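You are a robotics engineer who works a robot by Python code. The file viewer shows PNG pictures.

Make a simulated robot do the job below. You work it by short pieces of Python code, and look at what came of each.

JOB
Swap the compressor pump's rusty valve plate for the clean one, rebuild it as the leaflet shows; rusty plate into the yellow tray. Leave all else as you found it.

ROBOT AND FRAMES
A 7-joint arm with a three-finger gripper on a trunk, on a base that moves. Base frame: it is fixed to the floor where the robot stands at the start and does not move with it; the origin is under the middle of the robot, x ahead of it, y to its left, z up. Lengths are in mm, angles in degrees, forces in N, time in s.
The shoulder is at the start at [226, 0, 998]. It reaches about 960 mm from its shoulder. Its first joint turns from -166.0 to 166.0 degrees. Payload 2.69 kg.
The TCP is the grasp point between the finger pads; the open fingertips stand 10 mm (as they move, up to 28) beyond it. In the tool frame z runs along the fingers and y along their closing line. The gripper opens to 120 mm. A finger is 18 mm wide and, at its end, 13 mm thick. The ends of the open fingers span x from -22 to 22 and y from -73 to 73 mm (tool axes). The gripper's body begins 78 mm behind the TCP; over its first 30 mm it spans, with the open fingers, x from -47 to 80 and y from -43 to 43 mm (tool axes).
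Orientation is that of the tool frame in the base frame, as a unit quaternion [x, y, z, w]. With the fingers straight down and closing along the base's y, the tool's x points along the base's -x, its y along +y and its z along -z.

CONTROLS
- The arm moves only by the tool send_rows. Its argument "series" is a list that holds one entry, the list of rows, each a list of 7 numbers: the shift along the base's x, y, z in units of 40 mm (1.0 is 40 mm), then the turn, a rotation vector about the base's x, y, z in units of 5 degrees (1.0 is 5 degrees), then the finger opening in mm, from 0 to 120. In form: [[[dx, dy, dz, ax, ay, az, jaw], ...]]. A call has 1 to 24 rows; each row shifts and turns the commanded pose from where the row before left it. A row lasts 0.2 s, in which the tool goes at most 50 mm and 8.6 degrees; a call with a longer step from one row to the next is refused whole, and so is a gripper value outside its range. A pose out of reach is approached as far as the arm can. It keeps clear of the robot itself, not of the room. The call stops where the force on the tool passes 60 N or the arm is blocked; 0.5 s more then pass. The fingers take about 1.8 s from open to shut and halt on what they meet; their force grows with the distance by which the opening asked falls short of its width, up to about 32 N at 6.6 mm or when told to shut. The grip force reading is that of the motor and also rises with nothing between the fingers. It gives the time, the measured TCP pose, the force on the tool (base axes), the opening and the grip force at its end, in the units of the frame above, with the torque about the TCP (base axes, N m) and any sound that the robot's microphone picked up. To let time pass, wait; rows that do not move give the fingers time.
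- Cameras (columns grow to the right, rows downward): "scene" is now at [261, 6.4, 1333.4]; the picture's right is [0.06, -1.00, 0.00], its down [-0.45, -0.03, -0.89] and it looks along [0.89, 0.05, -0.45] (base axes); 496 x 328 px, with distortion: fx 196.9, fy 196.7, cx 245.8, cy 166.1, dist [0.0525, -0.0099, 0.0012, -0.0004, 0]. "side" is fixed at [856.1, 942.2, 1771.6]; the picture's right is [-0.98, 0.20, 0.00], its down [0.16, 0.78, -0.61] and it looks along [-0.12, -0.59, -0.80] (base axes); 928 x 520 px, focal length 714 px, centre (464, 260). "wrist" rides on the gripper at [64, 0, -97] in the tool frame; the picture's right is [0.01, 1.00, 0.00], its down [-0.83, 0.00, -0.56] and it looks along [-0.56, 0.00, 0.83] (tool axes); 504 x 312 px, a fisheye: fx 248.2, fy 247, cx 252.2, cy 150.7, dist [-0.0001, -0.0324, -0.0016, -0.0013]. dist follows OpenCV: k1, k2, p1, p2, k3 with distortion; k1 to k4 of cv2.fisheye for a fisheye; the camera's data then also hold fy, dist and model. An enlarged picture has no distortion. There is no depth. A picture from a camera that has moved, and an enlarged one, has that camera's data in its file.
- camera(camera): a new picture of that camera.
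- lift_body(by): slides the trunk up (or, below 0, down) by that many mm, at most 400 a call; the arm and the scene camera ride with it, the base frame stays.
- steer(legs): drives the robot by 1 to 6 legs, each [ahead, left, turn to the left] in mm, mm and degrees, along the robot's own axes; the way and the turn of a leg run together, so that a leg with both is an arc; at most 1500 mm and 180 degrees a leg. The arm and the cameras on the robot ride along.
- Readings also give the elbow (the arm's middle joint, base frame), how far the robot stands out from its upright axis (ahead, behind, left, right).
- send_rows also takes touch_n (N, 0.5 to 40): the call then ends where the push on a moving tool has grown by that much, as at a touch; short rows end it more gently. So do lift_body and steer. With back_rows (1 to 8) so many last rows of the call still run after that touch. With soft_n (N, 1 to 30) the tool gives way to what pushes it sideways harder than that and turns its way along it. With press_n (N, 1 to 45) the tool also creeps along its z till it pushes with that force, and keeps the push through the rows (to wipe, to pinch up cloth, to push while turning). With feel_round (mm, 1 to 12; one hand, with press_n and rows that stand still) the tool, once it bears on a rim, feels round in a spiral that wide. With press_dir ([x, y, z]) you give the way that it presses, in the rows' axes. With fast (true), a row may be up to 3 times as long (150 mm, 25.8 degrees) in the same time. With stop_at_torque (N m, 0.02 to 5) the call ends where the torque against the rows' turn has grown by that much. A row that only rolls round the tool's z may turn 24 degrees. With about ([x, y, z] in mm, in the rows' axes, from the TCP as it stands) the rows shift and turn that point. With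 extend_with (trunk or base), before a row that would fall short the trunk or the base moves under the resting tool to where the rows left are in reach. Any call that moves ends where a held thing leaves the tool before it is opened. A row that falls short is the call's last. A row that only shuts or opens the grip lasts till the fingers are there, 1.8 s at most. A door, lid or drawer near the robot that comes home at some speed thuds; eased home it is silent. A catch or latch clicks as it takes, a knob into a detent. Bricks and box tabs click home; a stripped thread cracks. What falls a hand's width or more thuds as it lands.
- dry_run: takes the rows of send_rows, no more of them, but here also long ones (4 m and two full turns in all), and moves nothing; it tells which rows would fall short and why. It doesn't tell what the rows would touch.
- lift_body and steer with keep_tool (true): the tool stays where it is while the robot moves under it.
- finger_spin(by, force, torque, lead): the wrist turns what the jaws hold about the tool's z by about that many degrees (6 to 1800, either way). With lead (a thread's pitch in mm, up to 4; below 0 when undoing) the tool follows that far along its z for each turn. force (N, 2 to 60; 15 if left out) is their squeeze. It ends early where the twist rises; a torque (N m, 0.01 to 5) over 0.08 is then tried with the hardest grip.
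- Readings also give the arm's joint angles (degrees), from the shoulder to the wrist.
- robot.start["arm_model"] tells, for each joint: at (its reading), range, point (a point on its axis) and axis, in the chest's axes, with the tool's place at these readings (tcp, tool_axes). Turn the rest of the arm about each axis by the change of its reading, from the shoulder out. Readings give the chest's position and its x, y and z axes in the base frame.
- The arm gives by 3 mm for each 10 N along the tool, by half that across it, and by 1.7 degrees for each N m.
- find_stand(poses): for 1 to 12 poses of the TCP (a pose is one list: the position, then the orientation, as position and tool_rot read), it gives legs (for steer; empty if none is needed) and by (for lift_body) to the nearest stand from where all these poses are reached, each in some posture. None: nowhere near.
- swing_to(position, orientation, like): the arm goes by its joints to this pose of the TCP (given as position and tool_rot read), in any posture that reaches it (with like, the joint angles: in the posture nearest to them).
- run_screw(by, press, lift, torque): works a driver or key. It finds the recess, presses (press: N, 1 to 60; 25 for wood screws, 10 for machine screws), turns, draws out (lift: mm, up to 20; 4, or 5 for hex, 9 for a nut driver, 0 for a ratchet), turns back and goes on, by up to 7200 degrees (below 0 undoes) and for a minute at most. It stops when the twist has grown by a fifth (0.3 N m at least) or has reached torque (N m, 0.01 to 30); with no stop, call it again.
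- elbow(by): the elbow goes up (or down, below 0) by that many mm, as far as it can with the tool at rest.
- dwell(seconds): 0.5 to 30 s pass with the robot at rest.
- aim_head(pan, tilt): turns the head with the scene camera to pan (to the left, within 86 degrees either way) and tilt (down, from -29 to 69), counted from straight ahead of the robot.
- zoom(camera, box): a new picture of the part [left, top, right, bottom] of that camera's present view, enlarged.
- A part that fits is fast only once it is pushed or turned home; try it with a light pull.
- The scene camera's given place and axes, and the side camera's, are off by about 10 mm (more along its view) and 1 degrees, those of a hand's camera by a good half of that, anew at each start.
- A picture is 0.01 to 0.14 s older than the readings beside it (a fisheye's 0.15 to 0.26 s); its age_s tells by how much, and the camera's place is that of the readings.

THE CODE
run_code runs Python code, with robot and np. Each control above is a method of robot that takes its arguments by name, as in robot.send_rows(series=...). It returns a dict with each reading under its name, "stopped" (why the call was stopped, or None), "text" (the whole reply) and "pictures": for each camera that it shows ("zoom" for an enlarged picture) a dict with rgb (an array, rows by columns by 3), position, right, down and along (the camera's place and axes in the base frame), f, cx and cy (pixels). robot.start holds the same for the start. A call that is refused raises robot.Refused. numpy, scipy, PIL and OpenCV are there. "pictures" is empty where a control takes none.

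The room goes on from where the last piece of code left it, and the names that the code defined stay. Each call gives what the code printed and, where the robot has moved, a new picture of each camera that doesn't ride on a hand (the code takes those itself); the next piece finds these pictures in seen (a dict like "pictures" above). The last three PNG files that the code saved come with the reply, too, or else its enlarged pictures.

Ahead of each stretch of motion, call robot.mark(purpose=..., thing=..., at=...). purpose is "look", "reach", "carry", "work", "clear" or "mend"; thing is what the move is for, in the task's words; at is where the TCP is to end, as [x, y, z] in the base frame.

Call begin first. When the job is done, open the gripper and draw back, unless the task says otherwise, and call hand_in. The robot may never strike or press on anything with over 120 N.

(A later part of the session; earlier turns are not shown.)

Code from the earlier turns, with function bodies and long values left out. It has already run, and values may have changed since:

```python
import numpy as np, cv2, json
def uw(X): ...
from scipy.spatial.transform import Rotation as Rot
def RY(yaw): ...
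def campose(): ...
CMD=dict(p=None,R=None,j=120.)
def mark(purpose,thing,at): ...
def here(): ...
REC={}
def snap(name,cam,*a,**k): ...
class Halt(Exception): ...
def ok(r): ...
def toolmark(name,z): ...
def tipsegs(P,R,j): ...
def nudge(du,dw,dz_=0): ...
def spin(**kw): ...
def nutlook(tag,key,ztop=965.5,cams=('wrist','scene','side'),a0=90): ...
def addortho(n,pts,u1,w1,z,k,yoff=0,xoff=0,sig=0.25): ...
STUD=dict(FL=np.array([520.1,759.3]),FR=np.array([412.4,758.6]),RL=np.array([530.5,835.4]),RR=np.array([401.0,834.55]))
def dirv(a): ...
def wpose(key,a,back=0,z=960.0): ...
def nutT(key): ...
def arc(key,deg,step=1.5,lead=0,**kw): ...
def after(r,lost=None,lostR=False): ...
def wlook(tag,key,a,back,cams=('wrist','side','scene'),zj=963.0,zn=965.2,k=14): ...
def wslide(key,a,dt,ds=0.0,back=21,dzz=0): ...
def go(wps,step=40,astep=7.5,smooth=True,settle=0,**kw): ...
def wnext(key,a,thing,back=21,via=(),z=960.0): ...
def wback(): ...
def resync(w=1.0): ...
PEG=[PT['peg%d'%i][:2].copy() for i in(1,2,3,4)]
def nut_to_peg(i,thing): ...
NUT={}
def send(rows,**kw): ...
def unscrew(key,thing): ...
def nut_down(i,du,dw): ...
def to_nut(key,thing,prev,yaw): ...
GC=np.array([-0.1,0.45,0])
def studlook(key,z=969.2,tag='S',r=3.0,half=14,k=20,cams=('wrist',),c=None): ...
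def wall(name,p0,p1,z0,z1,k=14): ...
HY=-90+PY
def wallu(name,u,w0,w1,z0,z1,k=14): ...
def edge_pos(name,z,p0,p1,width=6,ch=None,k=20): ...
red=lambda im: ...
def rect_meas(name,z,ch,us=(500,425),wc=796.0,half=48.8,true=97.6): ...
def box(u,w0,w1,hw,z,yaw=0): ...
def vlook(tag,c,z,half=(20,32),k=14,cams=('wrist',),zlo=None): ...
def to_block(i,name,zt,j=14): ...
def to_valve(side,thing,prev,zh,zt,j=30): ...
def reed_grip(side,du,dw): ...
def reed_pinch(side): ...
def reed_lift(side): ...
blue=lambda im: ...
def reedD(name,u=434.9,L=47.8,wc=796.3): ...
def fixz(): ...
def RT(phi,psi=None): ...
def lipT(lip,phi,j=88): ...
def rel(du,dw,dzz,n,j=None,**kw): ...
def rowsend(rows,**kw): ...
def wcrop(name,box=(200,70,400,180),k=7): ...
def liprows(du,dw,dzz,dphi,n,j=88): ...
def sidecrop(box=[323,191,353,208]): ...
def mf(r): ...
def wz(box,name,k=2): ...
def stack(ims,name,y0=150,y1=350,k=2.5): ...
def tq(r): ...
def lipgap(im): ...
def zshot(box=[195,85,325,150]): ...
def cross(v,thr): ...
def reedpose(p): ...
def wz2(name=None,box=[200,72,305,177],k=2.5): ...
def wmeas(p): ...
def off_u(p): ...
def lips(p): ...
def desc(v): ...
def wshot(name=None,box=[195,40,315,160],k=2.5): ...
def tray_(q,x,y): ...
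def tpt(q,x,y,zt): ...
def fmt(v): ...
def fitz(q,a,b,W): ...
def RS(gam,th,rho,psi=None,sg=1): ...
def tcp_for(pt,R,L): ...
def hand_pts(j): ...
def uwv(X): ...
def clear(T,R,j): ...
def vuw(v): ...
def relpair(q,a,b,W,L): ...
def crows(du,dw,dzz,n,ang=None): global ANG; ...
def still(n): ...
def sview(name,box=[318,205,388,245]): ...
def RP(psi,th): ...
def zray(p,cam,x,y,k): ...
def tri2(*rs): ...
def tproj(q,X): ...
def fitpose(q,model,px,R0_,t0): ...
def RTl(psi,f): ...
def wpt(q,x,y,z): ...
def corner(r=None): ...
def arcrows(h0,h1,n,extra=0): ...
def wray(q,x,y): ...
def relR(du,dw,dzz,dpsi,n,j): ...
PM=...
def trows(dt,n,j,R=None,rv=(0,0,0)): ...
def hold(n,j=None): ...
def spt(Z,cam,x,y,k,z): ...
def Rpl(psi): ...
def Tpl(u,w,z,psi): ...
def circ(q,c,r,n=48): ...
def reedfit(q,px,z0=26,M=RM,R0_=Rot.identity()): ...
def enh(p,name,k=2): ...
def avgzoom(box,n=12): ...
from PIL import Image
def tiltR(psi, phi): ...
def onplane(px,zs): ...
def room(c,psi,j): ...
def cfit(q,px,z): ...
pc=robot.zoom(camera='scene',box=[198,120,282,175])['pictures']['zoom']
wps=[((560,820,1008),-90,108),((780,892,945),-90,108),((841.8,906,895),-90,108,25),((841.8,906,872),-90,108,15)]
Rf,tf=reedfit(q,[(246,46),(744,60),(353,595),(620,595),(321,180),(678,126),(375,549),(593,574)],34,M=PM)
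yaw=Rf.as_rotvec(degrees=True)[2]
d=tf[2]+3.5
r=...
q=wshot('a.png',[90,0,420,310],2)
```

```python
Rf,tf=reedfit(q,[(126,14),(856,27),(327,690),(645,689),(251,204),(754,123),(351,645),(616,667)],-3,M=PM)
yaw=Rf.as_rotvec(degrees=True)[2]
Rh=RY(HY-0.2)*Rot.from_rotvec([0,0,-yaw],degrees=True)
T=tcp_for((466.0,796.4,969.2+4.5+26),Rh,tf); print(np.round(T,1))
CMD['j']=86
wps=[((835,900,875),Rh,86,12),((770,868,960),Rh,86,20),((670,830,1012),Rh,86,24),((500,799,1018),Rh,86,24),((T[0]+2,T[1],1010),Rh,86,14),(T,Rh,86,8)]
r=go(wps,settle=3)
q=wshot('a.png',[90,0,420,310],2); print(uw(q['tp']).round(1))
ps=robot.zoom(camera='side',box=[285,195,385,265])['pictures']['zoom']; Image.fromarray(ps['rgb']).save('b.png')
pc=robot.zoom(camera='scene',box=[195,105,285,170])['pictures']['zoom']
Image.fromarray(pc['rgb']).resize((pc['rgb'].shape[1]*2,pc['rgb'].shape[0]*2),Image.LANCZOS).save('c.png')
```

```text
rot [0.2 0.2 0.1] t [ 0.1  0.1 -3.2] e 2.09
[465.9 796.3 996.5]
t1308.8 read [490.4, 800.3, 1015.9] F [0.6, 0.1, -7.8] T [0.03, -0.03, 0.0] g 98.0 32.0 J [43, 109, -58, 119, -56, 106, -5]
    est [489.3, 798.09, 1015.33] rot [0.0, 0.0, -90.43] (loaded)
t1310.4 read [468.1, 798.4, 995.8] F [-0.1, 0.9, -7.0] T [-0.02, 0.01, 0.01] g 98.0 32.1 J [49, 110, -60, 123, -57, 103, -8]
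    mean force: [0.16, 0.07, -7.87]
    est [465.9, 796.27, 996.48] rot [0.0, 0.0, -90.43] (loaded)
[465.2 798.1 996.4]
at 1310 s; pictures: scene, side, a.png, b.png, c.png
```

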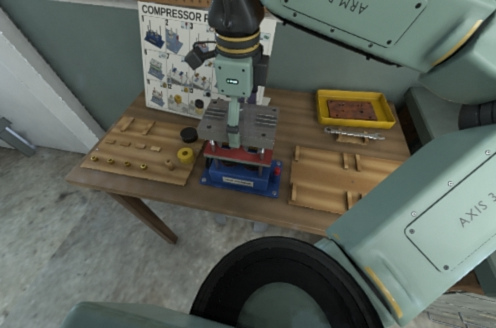

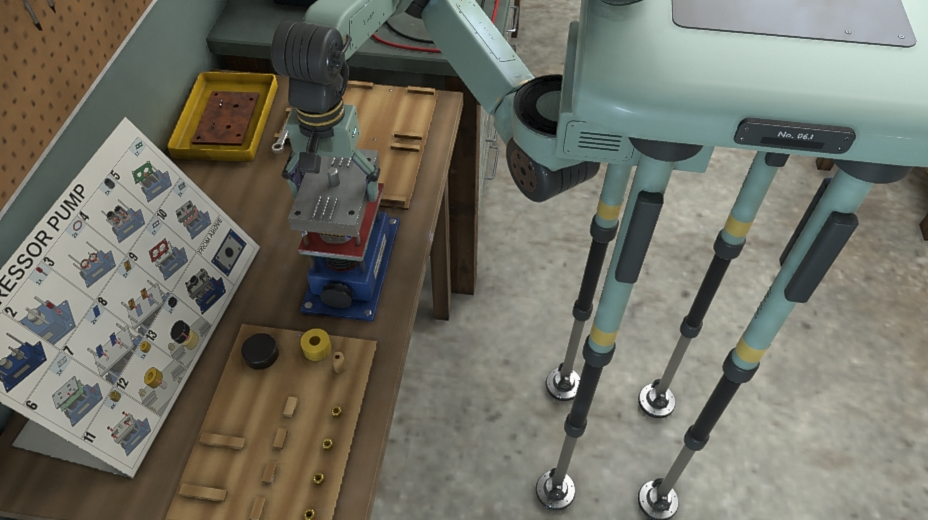

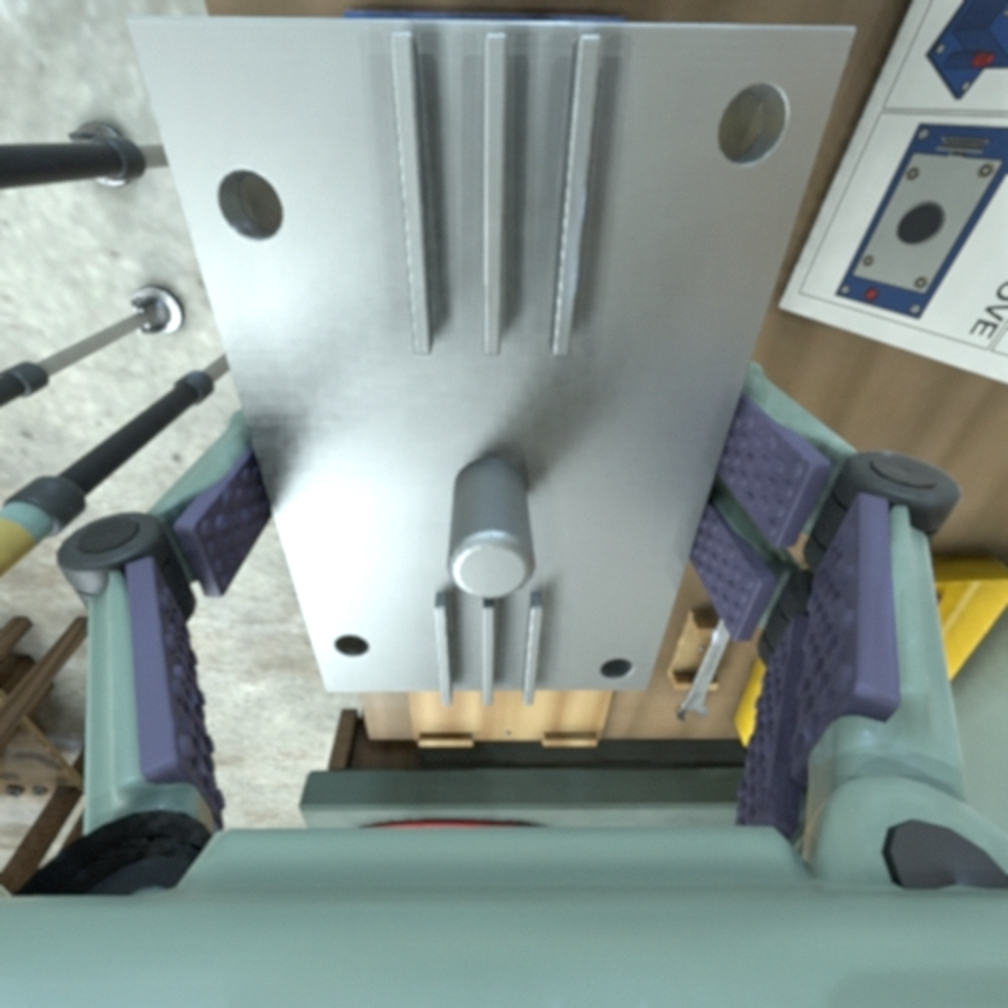

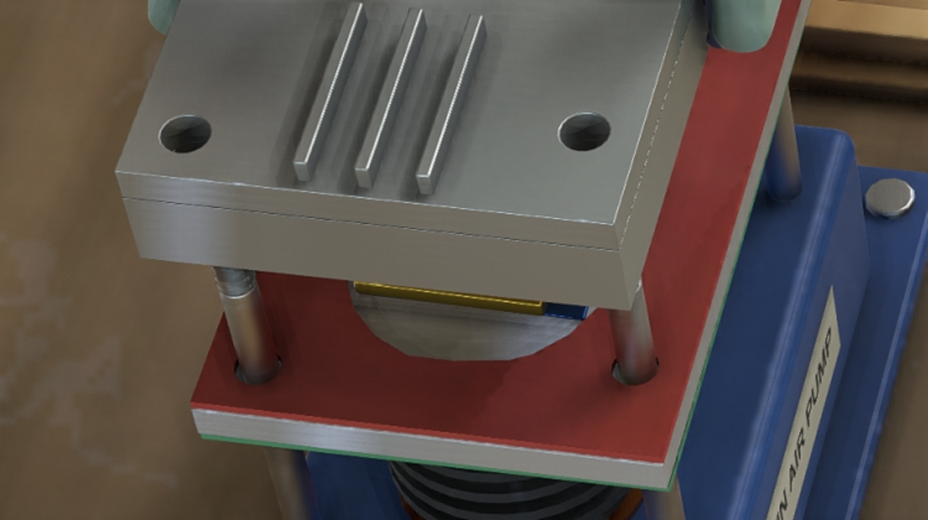

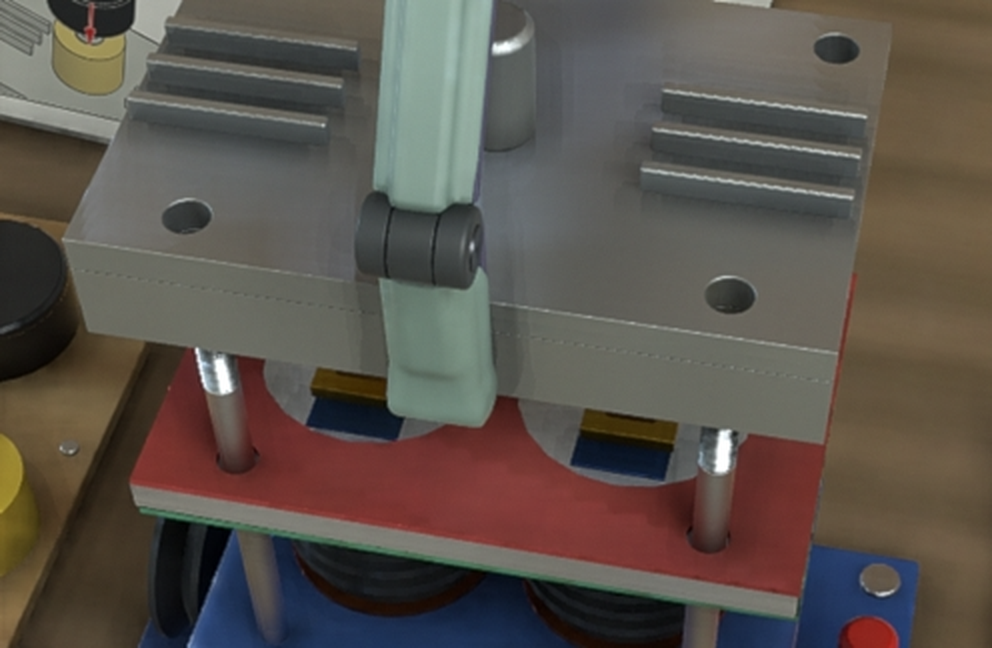

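```python
for n,a,b in [('headFL top',(612,224),(64,239)),('headFL bot',(630,310),(88,332)),('gask FL',(664,462),(132,480)),('holeFL',(584,131),(187,216)),('studFL',(635,367),(237,458))]:
    X,e=tri2(zray(ps,'side',*a,1),zray(pc,'scene',*b,2)); print(n,X.round(2),round(e,2))
zt_=999.6
print('side holes',spt(ps,'side',584,131,1,zt_).round(2),spt(ps,'side',186,133,1,zt_).round(2),'gasket holes',spt(ps,'side',635,367,1,927.3).round(2),spt(ps,'side',257,367,1,927.3).round(2))
print('side corners',spt(ps,'side',612,224,1,zt_).round(2),spt(ps,'side',116,171,1,zt_).round(2),'gasket',spt(ps,'side',664,462,1,927.3).round(2),spt(ps,'side',191,402,1,927.3).round(2))
print('scene holes',spt(pc,'scene',187,216,2,zt_).round(2),spt(pc,'scene',730,294,2,zt_).round(2),spt(pc,'scene',836,48,2,zt_).round(2),'gasket holes',spt(pc,'scene',237,458,2,927.3).round(2),spt(pc,'scene',708,538,2,927.3).round(2))
print('scene corners',spt(pc,'scene',64,239,2,zt_).round(2),spt(pc,'scene',837,353,2,zt_).round(2),'gasket',spt(pc,'scene',132,480,2,927.3).round(2),spt(pc,'scene',801,592,2,927.3).round(2))
print('stud at thread end (side)',spt(ps,'side',236,289,1,955).round(2),'(scene)',spt(pc,'scene',221,385,2,955).round(2),spt(pc,'scene',716,464,2,955).round(2))
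print(q['tR'].as_rotvec(degrees=True),(RY(HY).inv()*q['tR']).as_rotvec(degrees=True),(RY(HY).inv()*REC['gasket_in'][1]).as_rotvec(degrees=True))
```

```text
headFL top [542.6 750.3 999.9] 0.07
headFL bot [542.8 749.7 974.3] 0.17
gask FL [542.5 749.  926.4] 0.36
holeFL [ 520.8  760.8 1000.2] 0.12
studFL [520.6 759.5 927.5] 0.12
side holes [520.2 761.1 999.6] [531.4 836.8 999.6] gasket holes [520.3 759.7 927.3] [531.  835.7 927.3]
side corners [542.3 750.4 999.6] [542.6 847.4 999.6] gasket [543.4 748.4 927.3] [541.7 846.5 927.3]
scene holes [521.1 761.3 999.6] [413.1 761.1 999.6] [402.  836.5 999.6] gasket holes [520.7 759.6 927.3] [412.6 758.  927.3]
scene corners [542.7 750.4 999.6] [391.3 750.  999.6] gasket [542.  748.8 927.3] [390.8 747.5 927.3]
stud at thread end (side) [533.2 834.5 955. ] (scene) [519.5 757.  955. ] [412.3 756.2 955. ]
[146.2 104.5   0.1] [-0.2 -0.1 -0.3] [-0.1  0.   0.1]
at 1310 s; pictures: none, as the robot has not moved
```

```python
r=rowsend(relR(-0.3,-1.6,-1.5,-0.2,1,86)+hold(1,86)+rel(0,0,-10,4,86)+rel(0,0,-37,9,86),touch_n=4)
print(uw(campose()[0]).round(1))
ps=robot.zoom(camera='side',box=[285,195,385,265])['pictures']['zoom']; Image.fromarray(ps['rgb']).save('b.png')
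pc=robot.zoom(camera='scene',box=[195,105,285,170])['pictures']['zoom']
Image.fromarray(pc['rgb']).resize((pc['rgb'].shape[1]*2,pc['rgb'].shape[0]*2),Image.LANCZOS).save('c.png')
```

```text
t 1313.7 [463.4 796.9 947.8] F(u,w,z) [ 0.6  0.1 -5.2] T [-0.04, 0.01, 0.01] g 98.0 32.2 None
[463.9 795.8 950.1]
at 1314 s; pictures: scene, side, b.png, c.png
```

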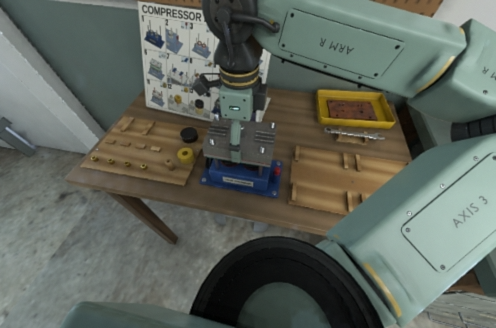

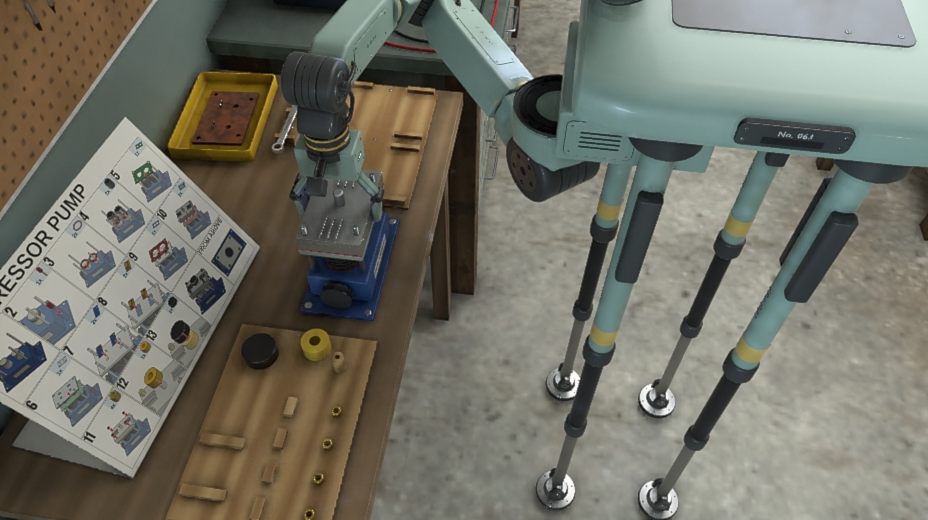

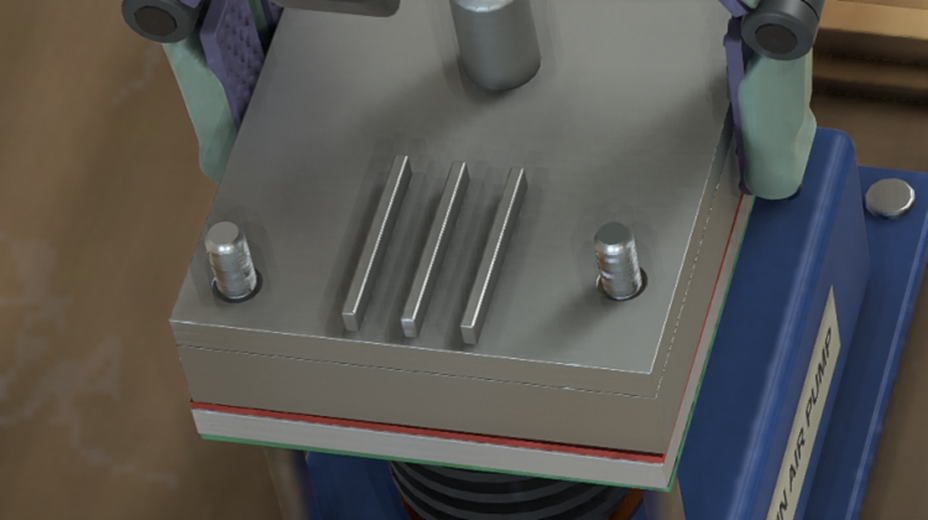

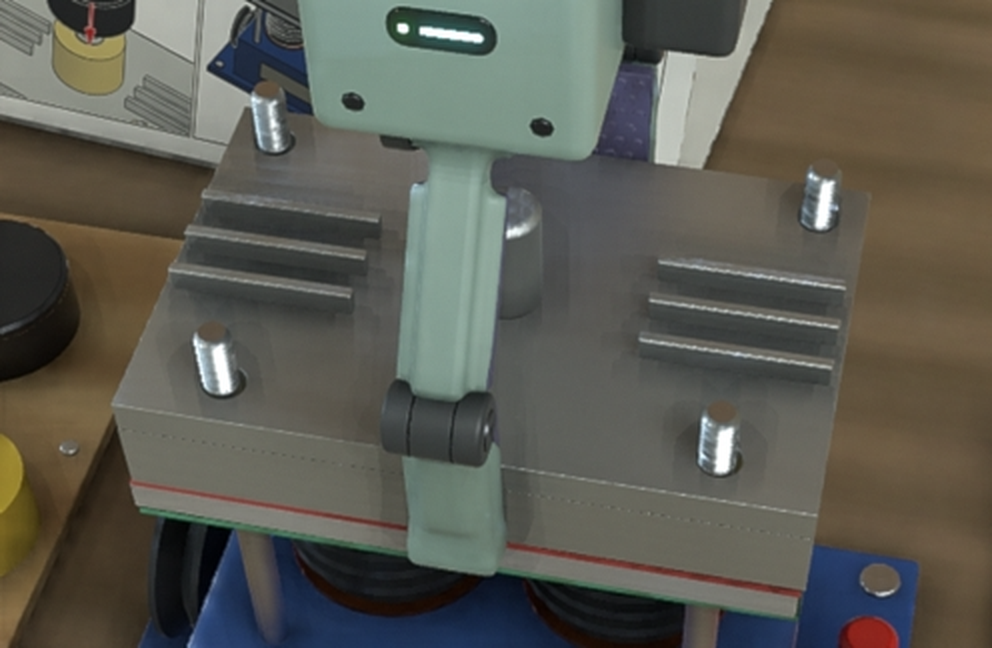

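```python
r=rowsend(rel(0,0,-2.2,2,86)+hold(2,86)); print(mf(r))
mark('clear','head',(465,797,1010))
r=rowsend(hold(2,107)+hold(1,107))
ps=robot.zoom(camera='side',box=[285,195,385,265])['pictures']['zoom']; Image.fromarray(ps['rgb']).save('b.png')
pc=robot.zoom(camera='scene',box=[195,105,285,170])['pictures']['zoom']
Image.fromarray(pc['rgb']).resize((pc['rgb'].shape[1]*2,pc['rgb'].shape[0]*2),Image.LANCZOS).save('c.png')
```

```text
t 1314.6 [463.4 796.9 947.8] F(u,w,z) [-1.  -1.3  5.6] T [-0.06, 0.03, 0.0] g 98.0 31.8 None
[-0.1  0.   4.7]
t 1316.0 [463.5 797.1 947.8] F(u,w,z) [-0.7 -0.3  0.4] T [-0.01, 0.01, -0.05] g 107.3 0.0 None
at 1316 s; pictures: scene, side, b.png, c.png
```

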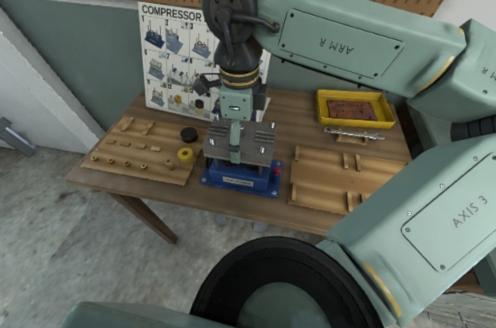

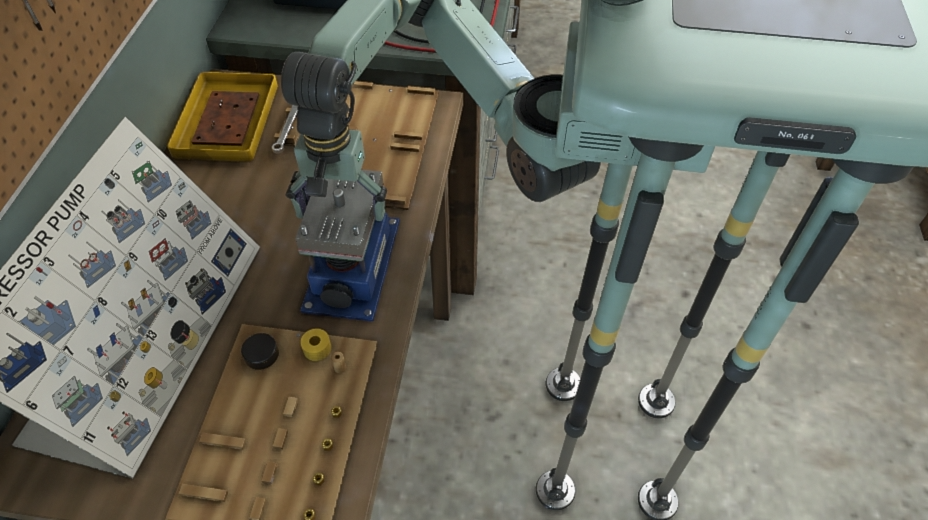

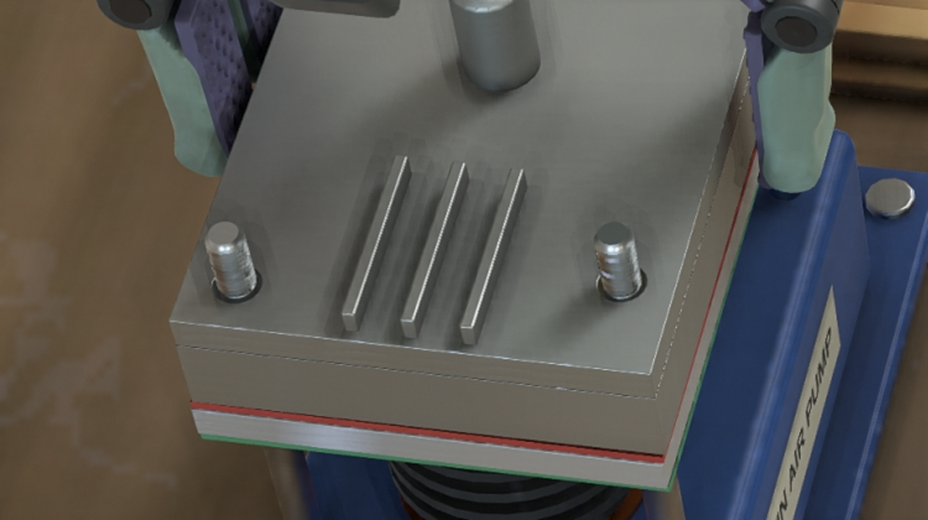

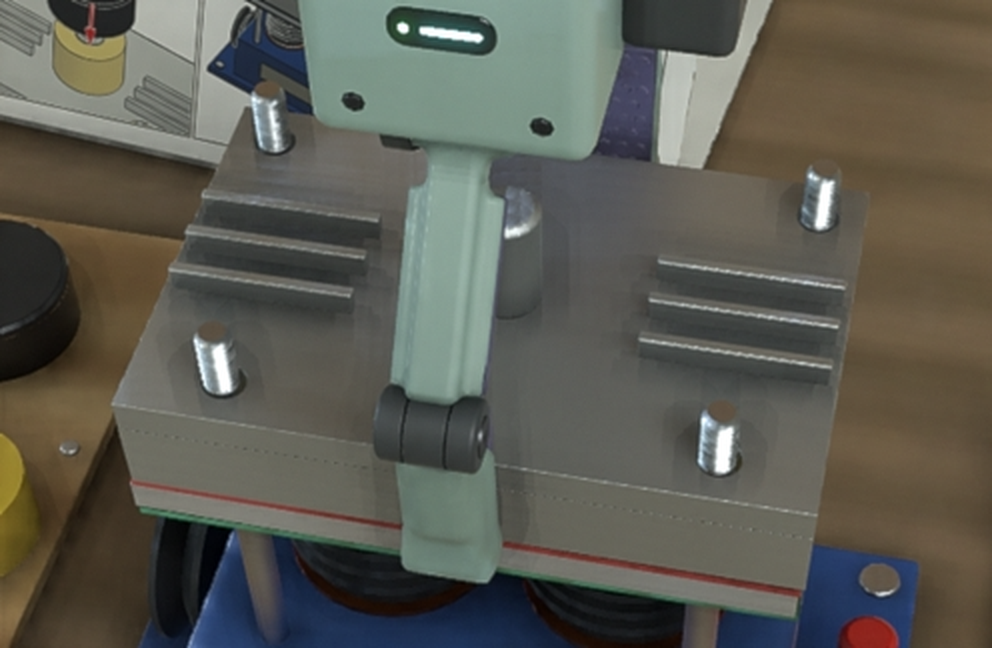

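```python
print('fin',tri2(zray(ps,'side',468,328,1),zray(pc,'scene',169,268,2)),tri2(zray(ps,'side',518,169,1),zray(pc,'scene',350,291,2)))
print('head top',tri2(zray(ps,'side',650,373,1),zray(pc,'scene',112,405,2)),'stud',tri2(zray(ps,'side',614,234,1),zray(pc,'scene',212,333,2)))
z=robot.zoom(camera='side',box=[75,385,185,480])['pictures']['zoom']; Image.fromarray(z['rgb']).rotate(-45,expand=True,resample=Image.BICUBIC).save('a.png')
z=robot.zoom(camera='scene',box=[140,70,230,125])['pictures']['zoom']; Image.fromarray(z['rgb']).resize((z['rgb'].shape[1]*2,z['rgb'].shape[0]*2),Image.LANCZOS).save('b.png')
print(NUT,GC,STUD)
```

```text
fin (array([539.7, 784.9, 959. ]), np.float64(0.1400314089402221)) (array([498.3, 785.2, 959.4]), np.float64(0.10875246767158037))
head top (array([541.5, 748.5, 953.4]), np.float64(0.1679194430732319)) stud (array([520.1, 759. , 969. ]), np.float64(0.036779264220243475))
{3: (array([890.4, 753.1, 838.4]), Rotation.from_matrix(array([[-0.9,  0.3,  0. ],
                            [ 0.3,  0.9,  0. ],
                            [-0. ,  0. , -1. ]]))), 2: (array([840. , 753. , 837.1]), Rotation.from_matrix(array([[-0.9,  0.3, -0. ],
                            [ 0.3,  0.9,  0. ],
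                            [ 0. ,  0. , -1. ]]))), 1: (array([790.9, 753.1, 838.4]), Rotation.from_matrix(array([[-0.9,  0.3, -0. ],
                            [ 0.3,  0.9,  0. ],
                            [ 0. ,  0. , -1. ]]))), 0: (array([740.2, 753. , 839.8]), Rotation.from_matrix(array([[-0.9,  0.3,  0. ],
                            [ 0.3,  0.9,  0. ],
                            [-0. ,  0. , -1. ]])))} [-0.1  0.5  0. ] {'FL': array([520.1, 759.3]), 'FR': array([412.4, 758.6]), 'RL': array([530.5, 835.4]), 'RR': array([401. , 834.5])}
at 1316 s; pictures: a.png, b.png
```

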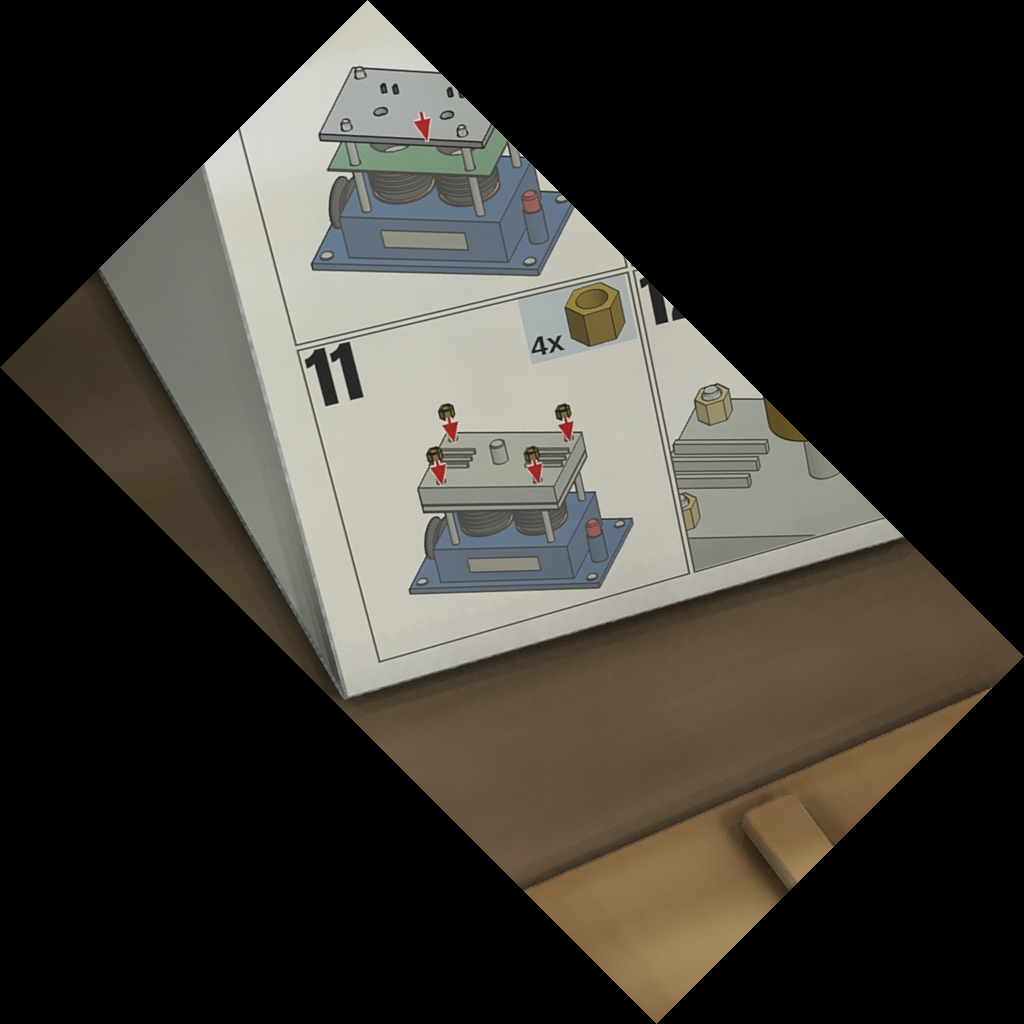

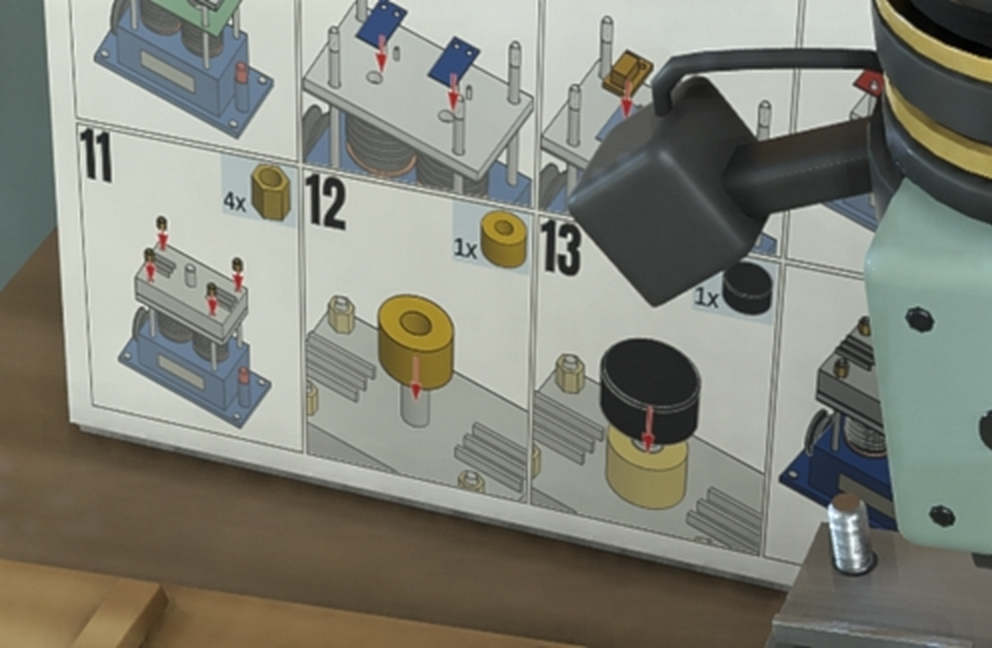

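```python
CMD['R']=Rot.from_quat(r['tool_rot']); CMD['j']=107
CMD['p']=(np.array(r['position'],float)+campose()[0])/2
h=here()
mark('reach','nut 1',(*PEG[0],839))
wps=[((h[0],h[1],1005),None,107,25),((580,785,1015),-65,60),((715,758,925),-12,23),((*PEG[0],885),0,23,25),((*PEG[0],858),0,23,14)]
r=go(wps,step=44,astep=8,settle=3)
q=wshot('a.png',[215,60,295,140],2); print(uw(q['tp']).round(1))
```

```text
t1320.7 read [741.4, 753.7, 855.2] F [-0.7, -0.4, 0.1] T [-0.03, -0.02, -0.01] g 23.4 0.1 J [0, 98, -82, 109, -80, 95, -70]
    mean force: [0.03, -0.06, -0.15]
    est [741.2, 753.18, 855.86] rot [-0.11, -0.09, -0.14] resid [-0.2, -0.3, -2.6] [-0.15, -0.13, -0.2]
[740.9 752.6 855.6]
at 1321 s; pictures: scene, side, a.png
```

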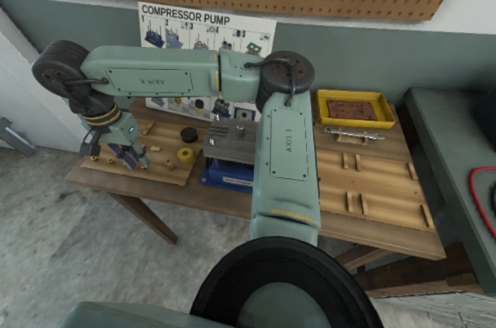

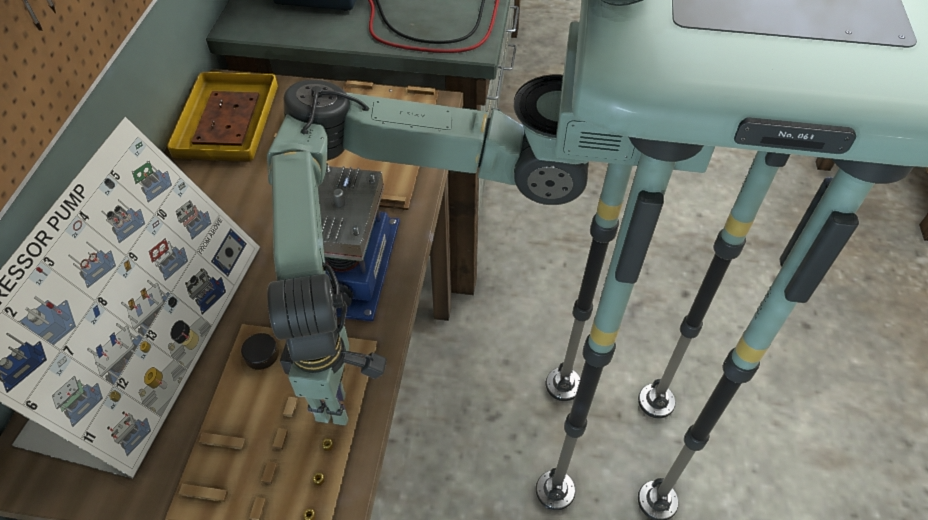

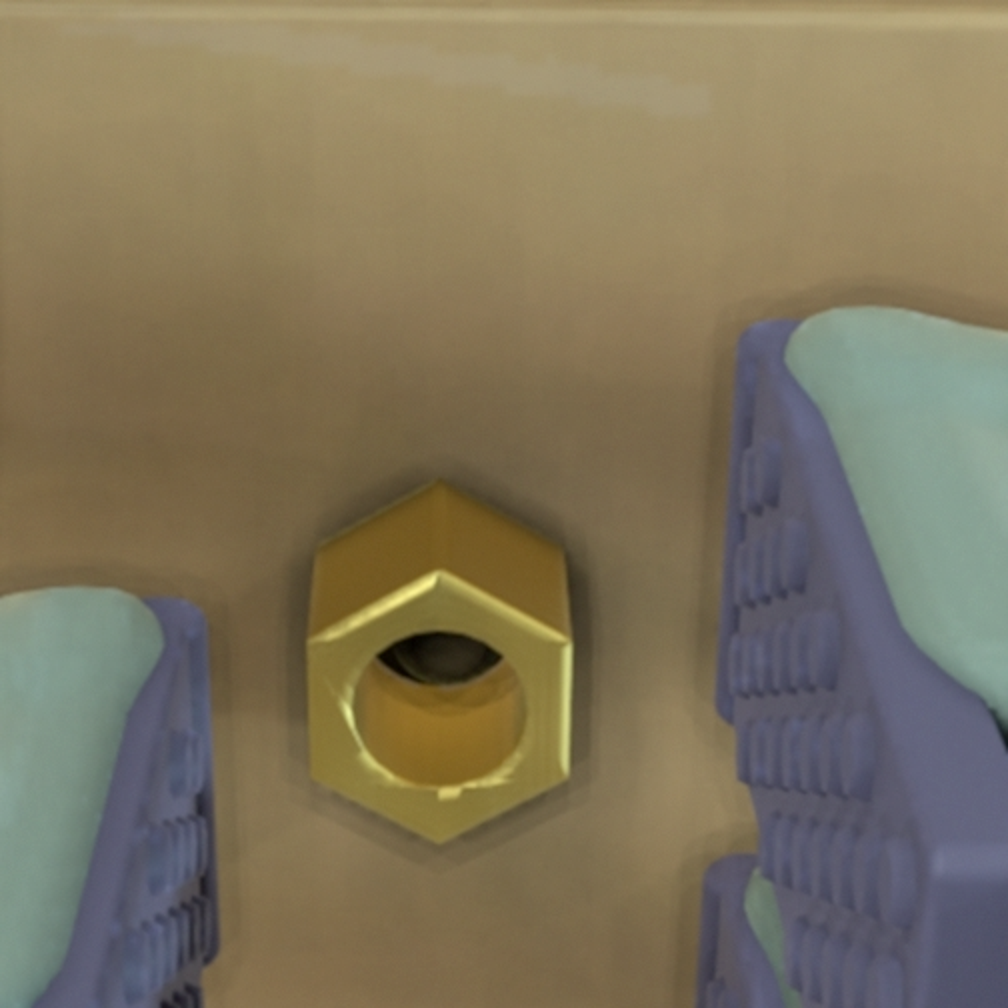

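```python
def picknut(q,px,zt=22.3):
    z=(uw(q['tp'])[2]+uw(CMD['p'])[2])/2-816.5; c=tpt(q,*px,z); print('nut in tool',c.round(2))
    CMD['R']=RY(0)
    r=rowsend(trows([c[0],c[1],z-zt-6],2,23)+trows([0,0,6],2,23),touch_n=3)
    if r['stopped']: return r
    return rowsend(hold(3,0))
def nut_to_stud(key,thing):
    CMD['j']=0; CMD['p']=(CMD['p']+campose()[0])/2; h=here(); s=STUD[key]
    mark('carry',thing,(*s,993))
    wps=[((h[0],h[1],h[2]+18),0,0,9),((h[0]-25,h[1]+4,905),0,0,25),((640,(h[1]+s[1])/2,1008),0,0,34),((s[0]+25,s[1],1028),0,0,34),((s[0],s[1],1020),0,0,18),((s[0],s[1],1007),0,0,8)]
    return go(wps,settle=3)
r=picknut(q,(440,709))
if not r['stopped']:
    r=nut_to_stud('RR','nut 1')
q=wshot('a.png',[215,60,295,140],2); print(uw(q['tp']).round(1))
ps=robot.zoom(camera='side',box=[300,150,350,190])['pictures']['zoom']; Image.fromarray(ps['rgb']).save('b.png')
```

```text
nut in tool [-2.  -1.  39.2]
t 1321.9 [741.4 754.  838.6] F(u,w,z) [ 0.3 -0.  -0.1] T [0.03, 0.0, 0.02] g 23.4 0.1 None
t 1323.0 [741.4 754.  838.6] F(u,w,z) [-0.3  0.5  0.1] T [0.02, 0.01, 0.01] g 13.0 31.7 None
t1327.9 read [400.7, 834.2, 1004.8] F [-0.5, -0.2, 0.2] T [0.02, -0.03, 0.0] g 13.0 32.2 J [58, 109, -60, 118, -59, 106, -111]
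    mean force: [0.07, 0.24, -0.34]
    est [400.66, 834.8, 1005.71] rot [-0.1, -0.13, -0.15] resid [-0.5, 0.4, -1.8] [-0.17, -0.21, -0.24]
t1328.2 read [400.7, 834.2, 1004.9] F [0.3, 0.9, -0.1] T [0.02, 0.02, 0.0] g 13.0 32.0 J [58, 109, -60, 118, -59, 106, -111]
    mean force: [0.27, -0.4, -0.19]
    est [400.66, 834.8, 1005.71] rot [-0.1, -0.13, -0.15] resid [-0.1, 0.1, -0.4] [-0.07, -0.08, -0.1]
[ 400.4  835.6 1005.7]
at 1328 s; pictures: scene, side, a.png, b.png
```

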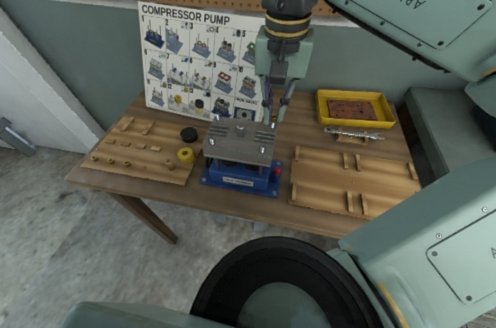

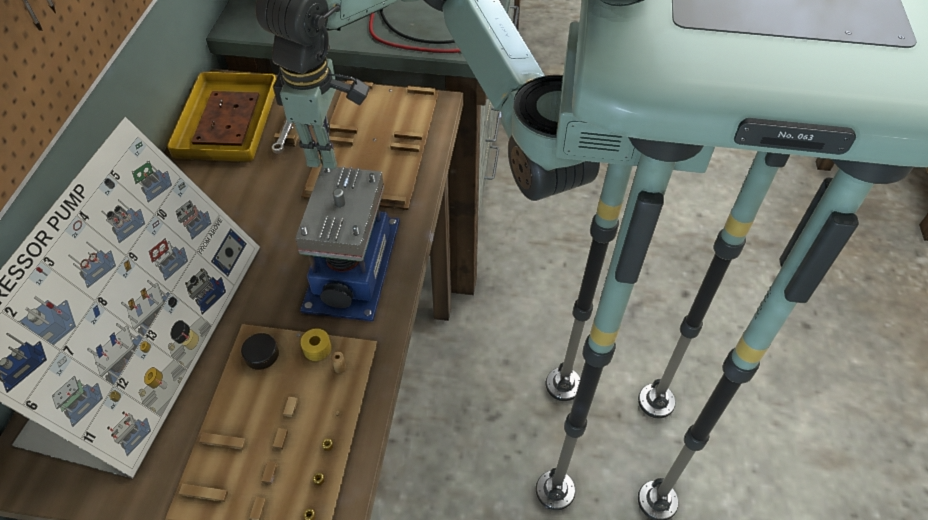

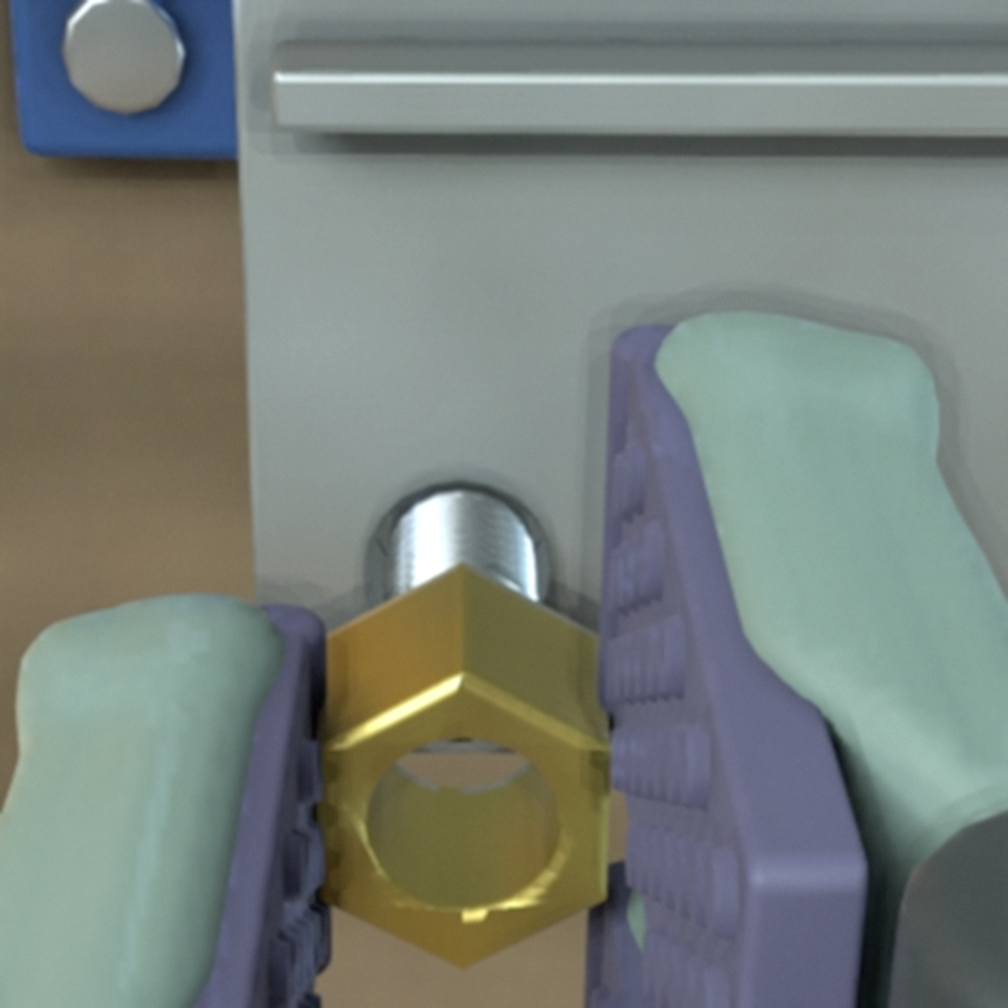

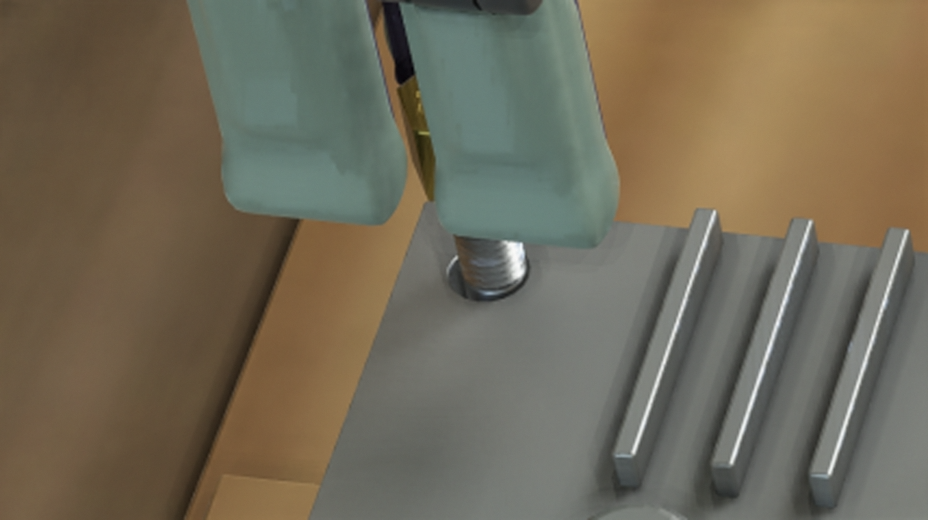

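```python
def nutoff(q,ntop,nbot,sfront,sl,sr,zn=None):
    zT=(uw(q['tp'])[2]+uw(CMD['p'])[2])/2; zh=zT-953.3
    # nut height in the hand from its front edge (12 mm long, parallel to the tool's z)
    f=lambda z: tpt(q,*ntop,z)[0]-tpt(q,*nbot,z+11.9)[0]
    zn=22.3 if zn is None else zn
    a=tpt(q,*ntop,zn); b=tpt(q,*nbot,zn+11.9); n=np.array([b[0]-7.5,b[1]])
    s=tpt(q,*sfront,zh); yl=tpt(q,*sl,zh-2)[1]; yr=tpt(q,*sr,zh-2)[1]
    st=np.array([s[0]-4.0,(yl+yr)/2]); print('nut edge',a.round(2),b.round(2),'nut',n.round(2),'stud',st.round(2),'dia',round(yr-yl,2),'off',(st-n).round(2)); return st-n
print(fitz(q,(321,752),(609,750),13.0),tpt(q,464,824,22.3))
o=nutoff(q,(462,672),(463,563),(463,491),(389,565),(538,565))
```

```text
24.94857569867109 [ 0.5  0.  22.3]
nut edge [ 8.  -0.1 22.3] [ 7.9  0.  34.2] nut [0.4 0. ] stud [0.2 0.2] dia 7.86 off [-0.2  0.2]
at 1328 s; pictures: none, as the robot has not moved
```

```python
CMD['R']=RY(0)
r=rowsend(trows([o[0],o[1],1],1,0)+trows([0,0,14],7,0),touch_n=3)
q=wshot('a.png',[215,60,295,140],2); print(uw(q['tp']).round(1))
```

```text
t 1330.6 [401.4 835.9 992.3] F(u,w,z) [-0.4  1.  -0.2] T [0.0, 0.0, -0.05] g 13.0 32.1 stopped in row 8: the force on the tool changed by as much as was asked; the commanded pose now lies on the row's line, as far along as the tool got
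[401.1 833.6 991.5]
at 1331 s; pictures: scene, side, a.png
```

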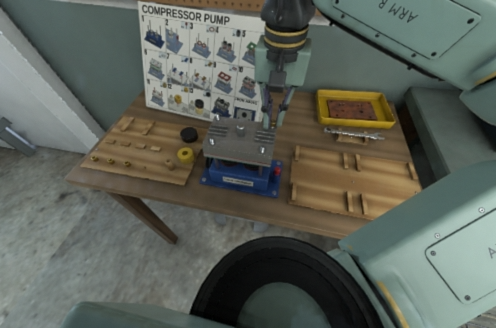

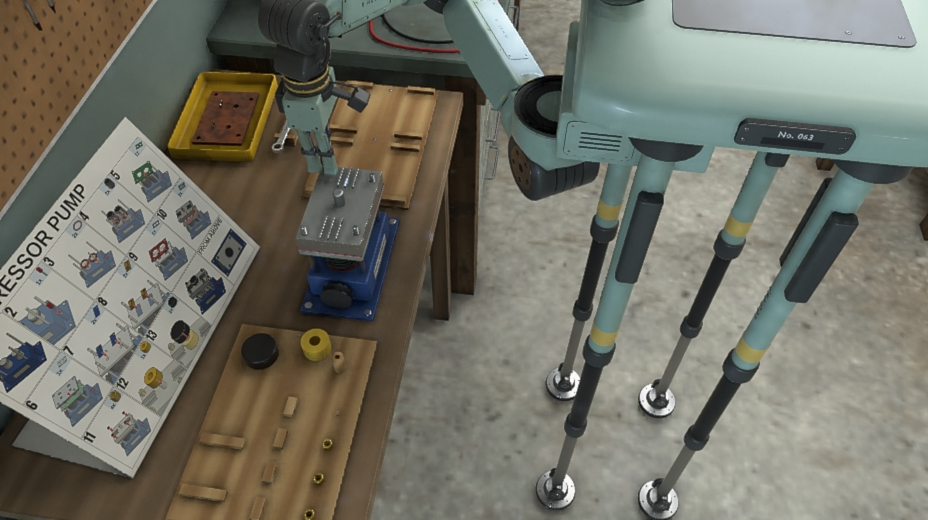

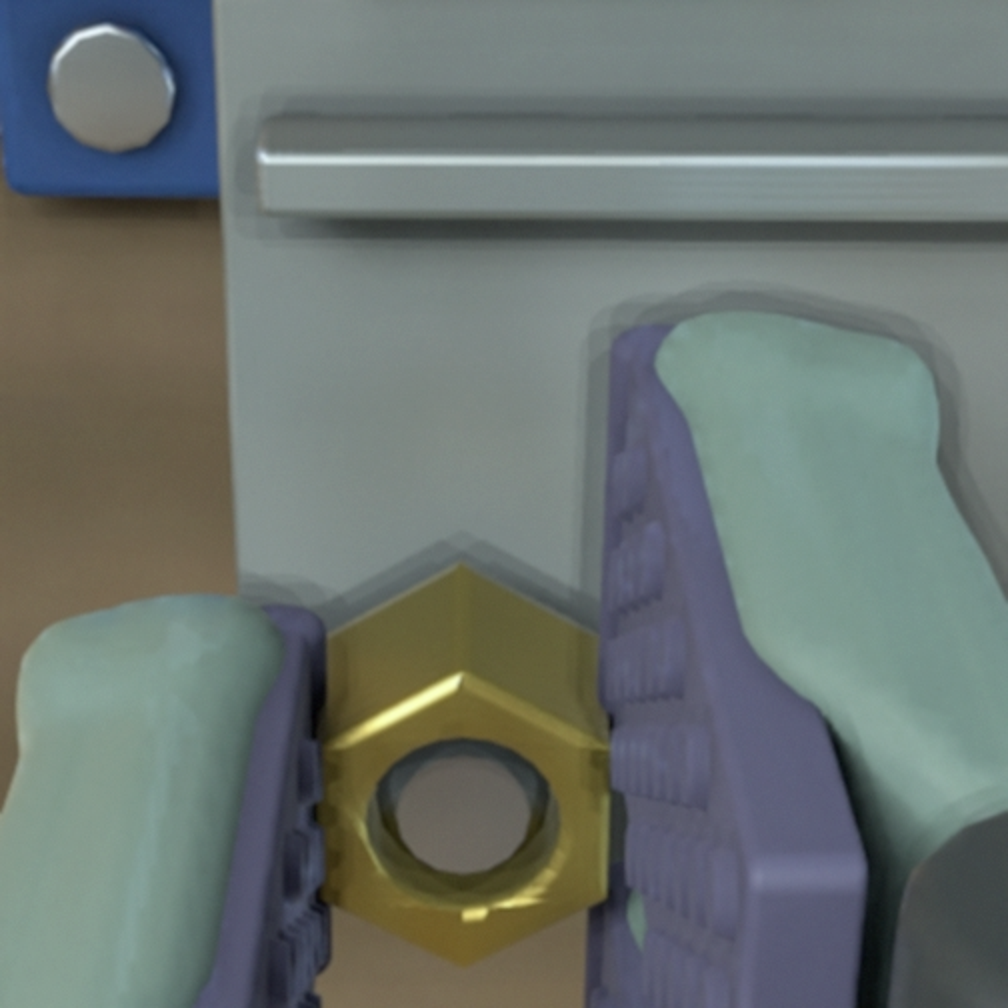

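```python
mark('work','nut 1',(*STUD['RR'],989.5))
r=robot.finger_spin(by=1800,force=25,lead=0.65); print(r['text'])
q=wshot('a.png',[215,60,295,140],2); print(uw(q['tp']).round(1),uw(r['position']).round(1))
pc=robot.zoom(camera='scene',box=[250,108,292,140])['pictures']['zoom']
Image.fromarray(pc['rgb']).resize((pc['rgb'].shape[1]*2,pc['rgb'].shape[0]*2),Image.LANCZOS).save('c.png')
ps=robot.zoom(camera='side',box=[300,150,350,190])['pictures']['zoom']; Image.fromarray(ps['rgb']).save('b.png')
```

```text
time_s: 1392.3
position: [918.0, 110.3, 988.6]
tool_rot: [0.266, 0.964, -0.002, -0.004]
wrist_force: [-1.2, 0.3, -0.8]
mean force: [0.0, 0.05, -0.07]
torque: [-0.01, 0.04, -0.01]
grip_width: 21.1
grip_force: 0.1
joint angles: [51.6, 96.3, -56.4, 120.2, -65.5, 115.1, -92.6]
elbow: [716.5, -137.7, 1059.2]
trunk travel left (down, up): [-577.0, 37.0]
robot x, y, heading: [360.0, 262.3, -19.3]
stands out: [628.0, 306.0, 306.0, 333.0]
chest position: [477.3, 222.1, 1000.6]
chest axes: [[0.943, -0.3329, 0.0], [0.3329, 0.943, 0.0], [0.0, 0.0, 1.0]]
head pan, tilt: [13.9, 55.1]
fingers rolled: 672.0
strokes: 7
[400.2 833.6 990. ] [400.3 833.5 988.6]
at 1392 s; pictures: scene, side, a.png, c.png, b.png
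```

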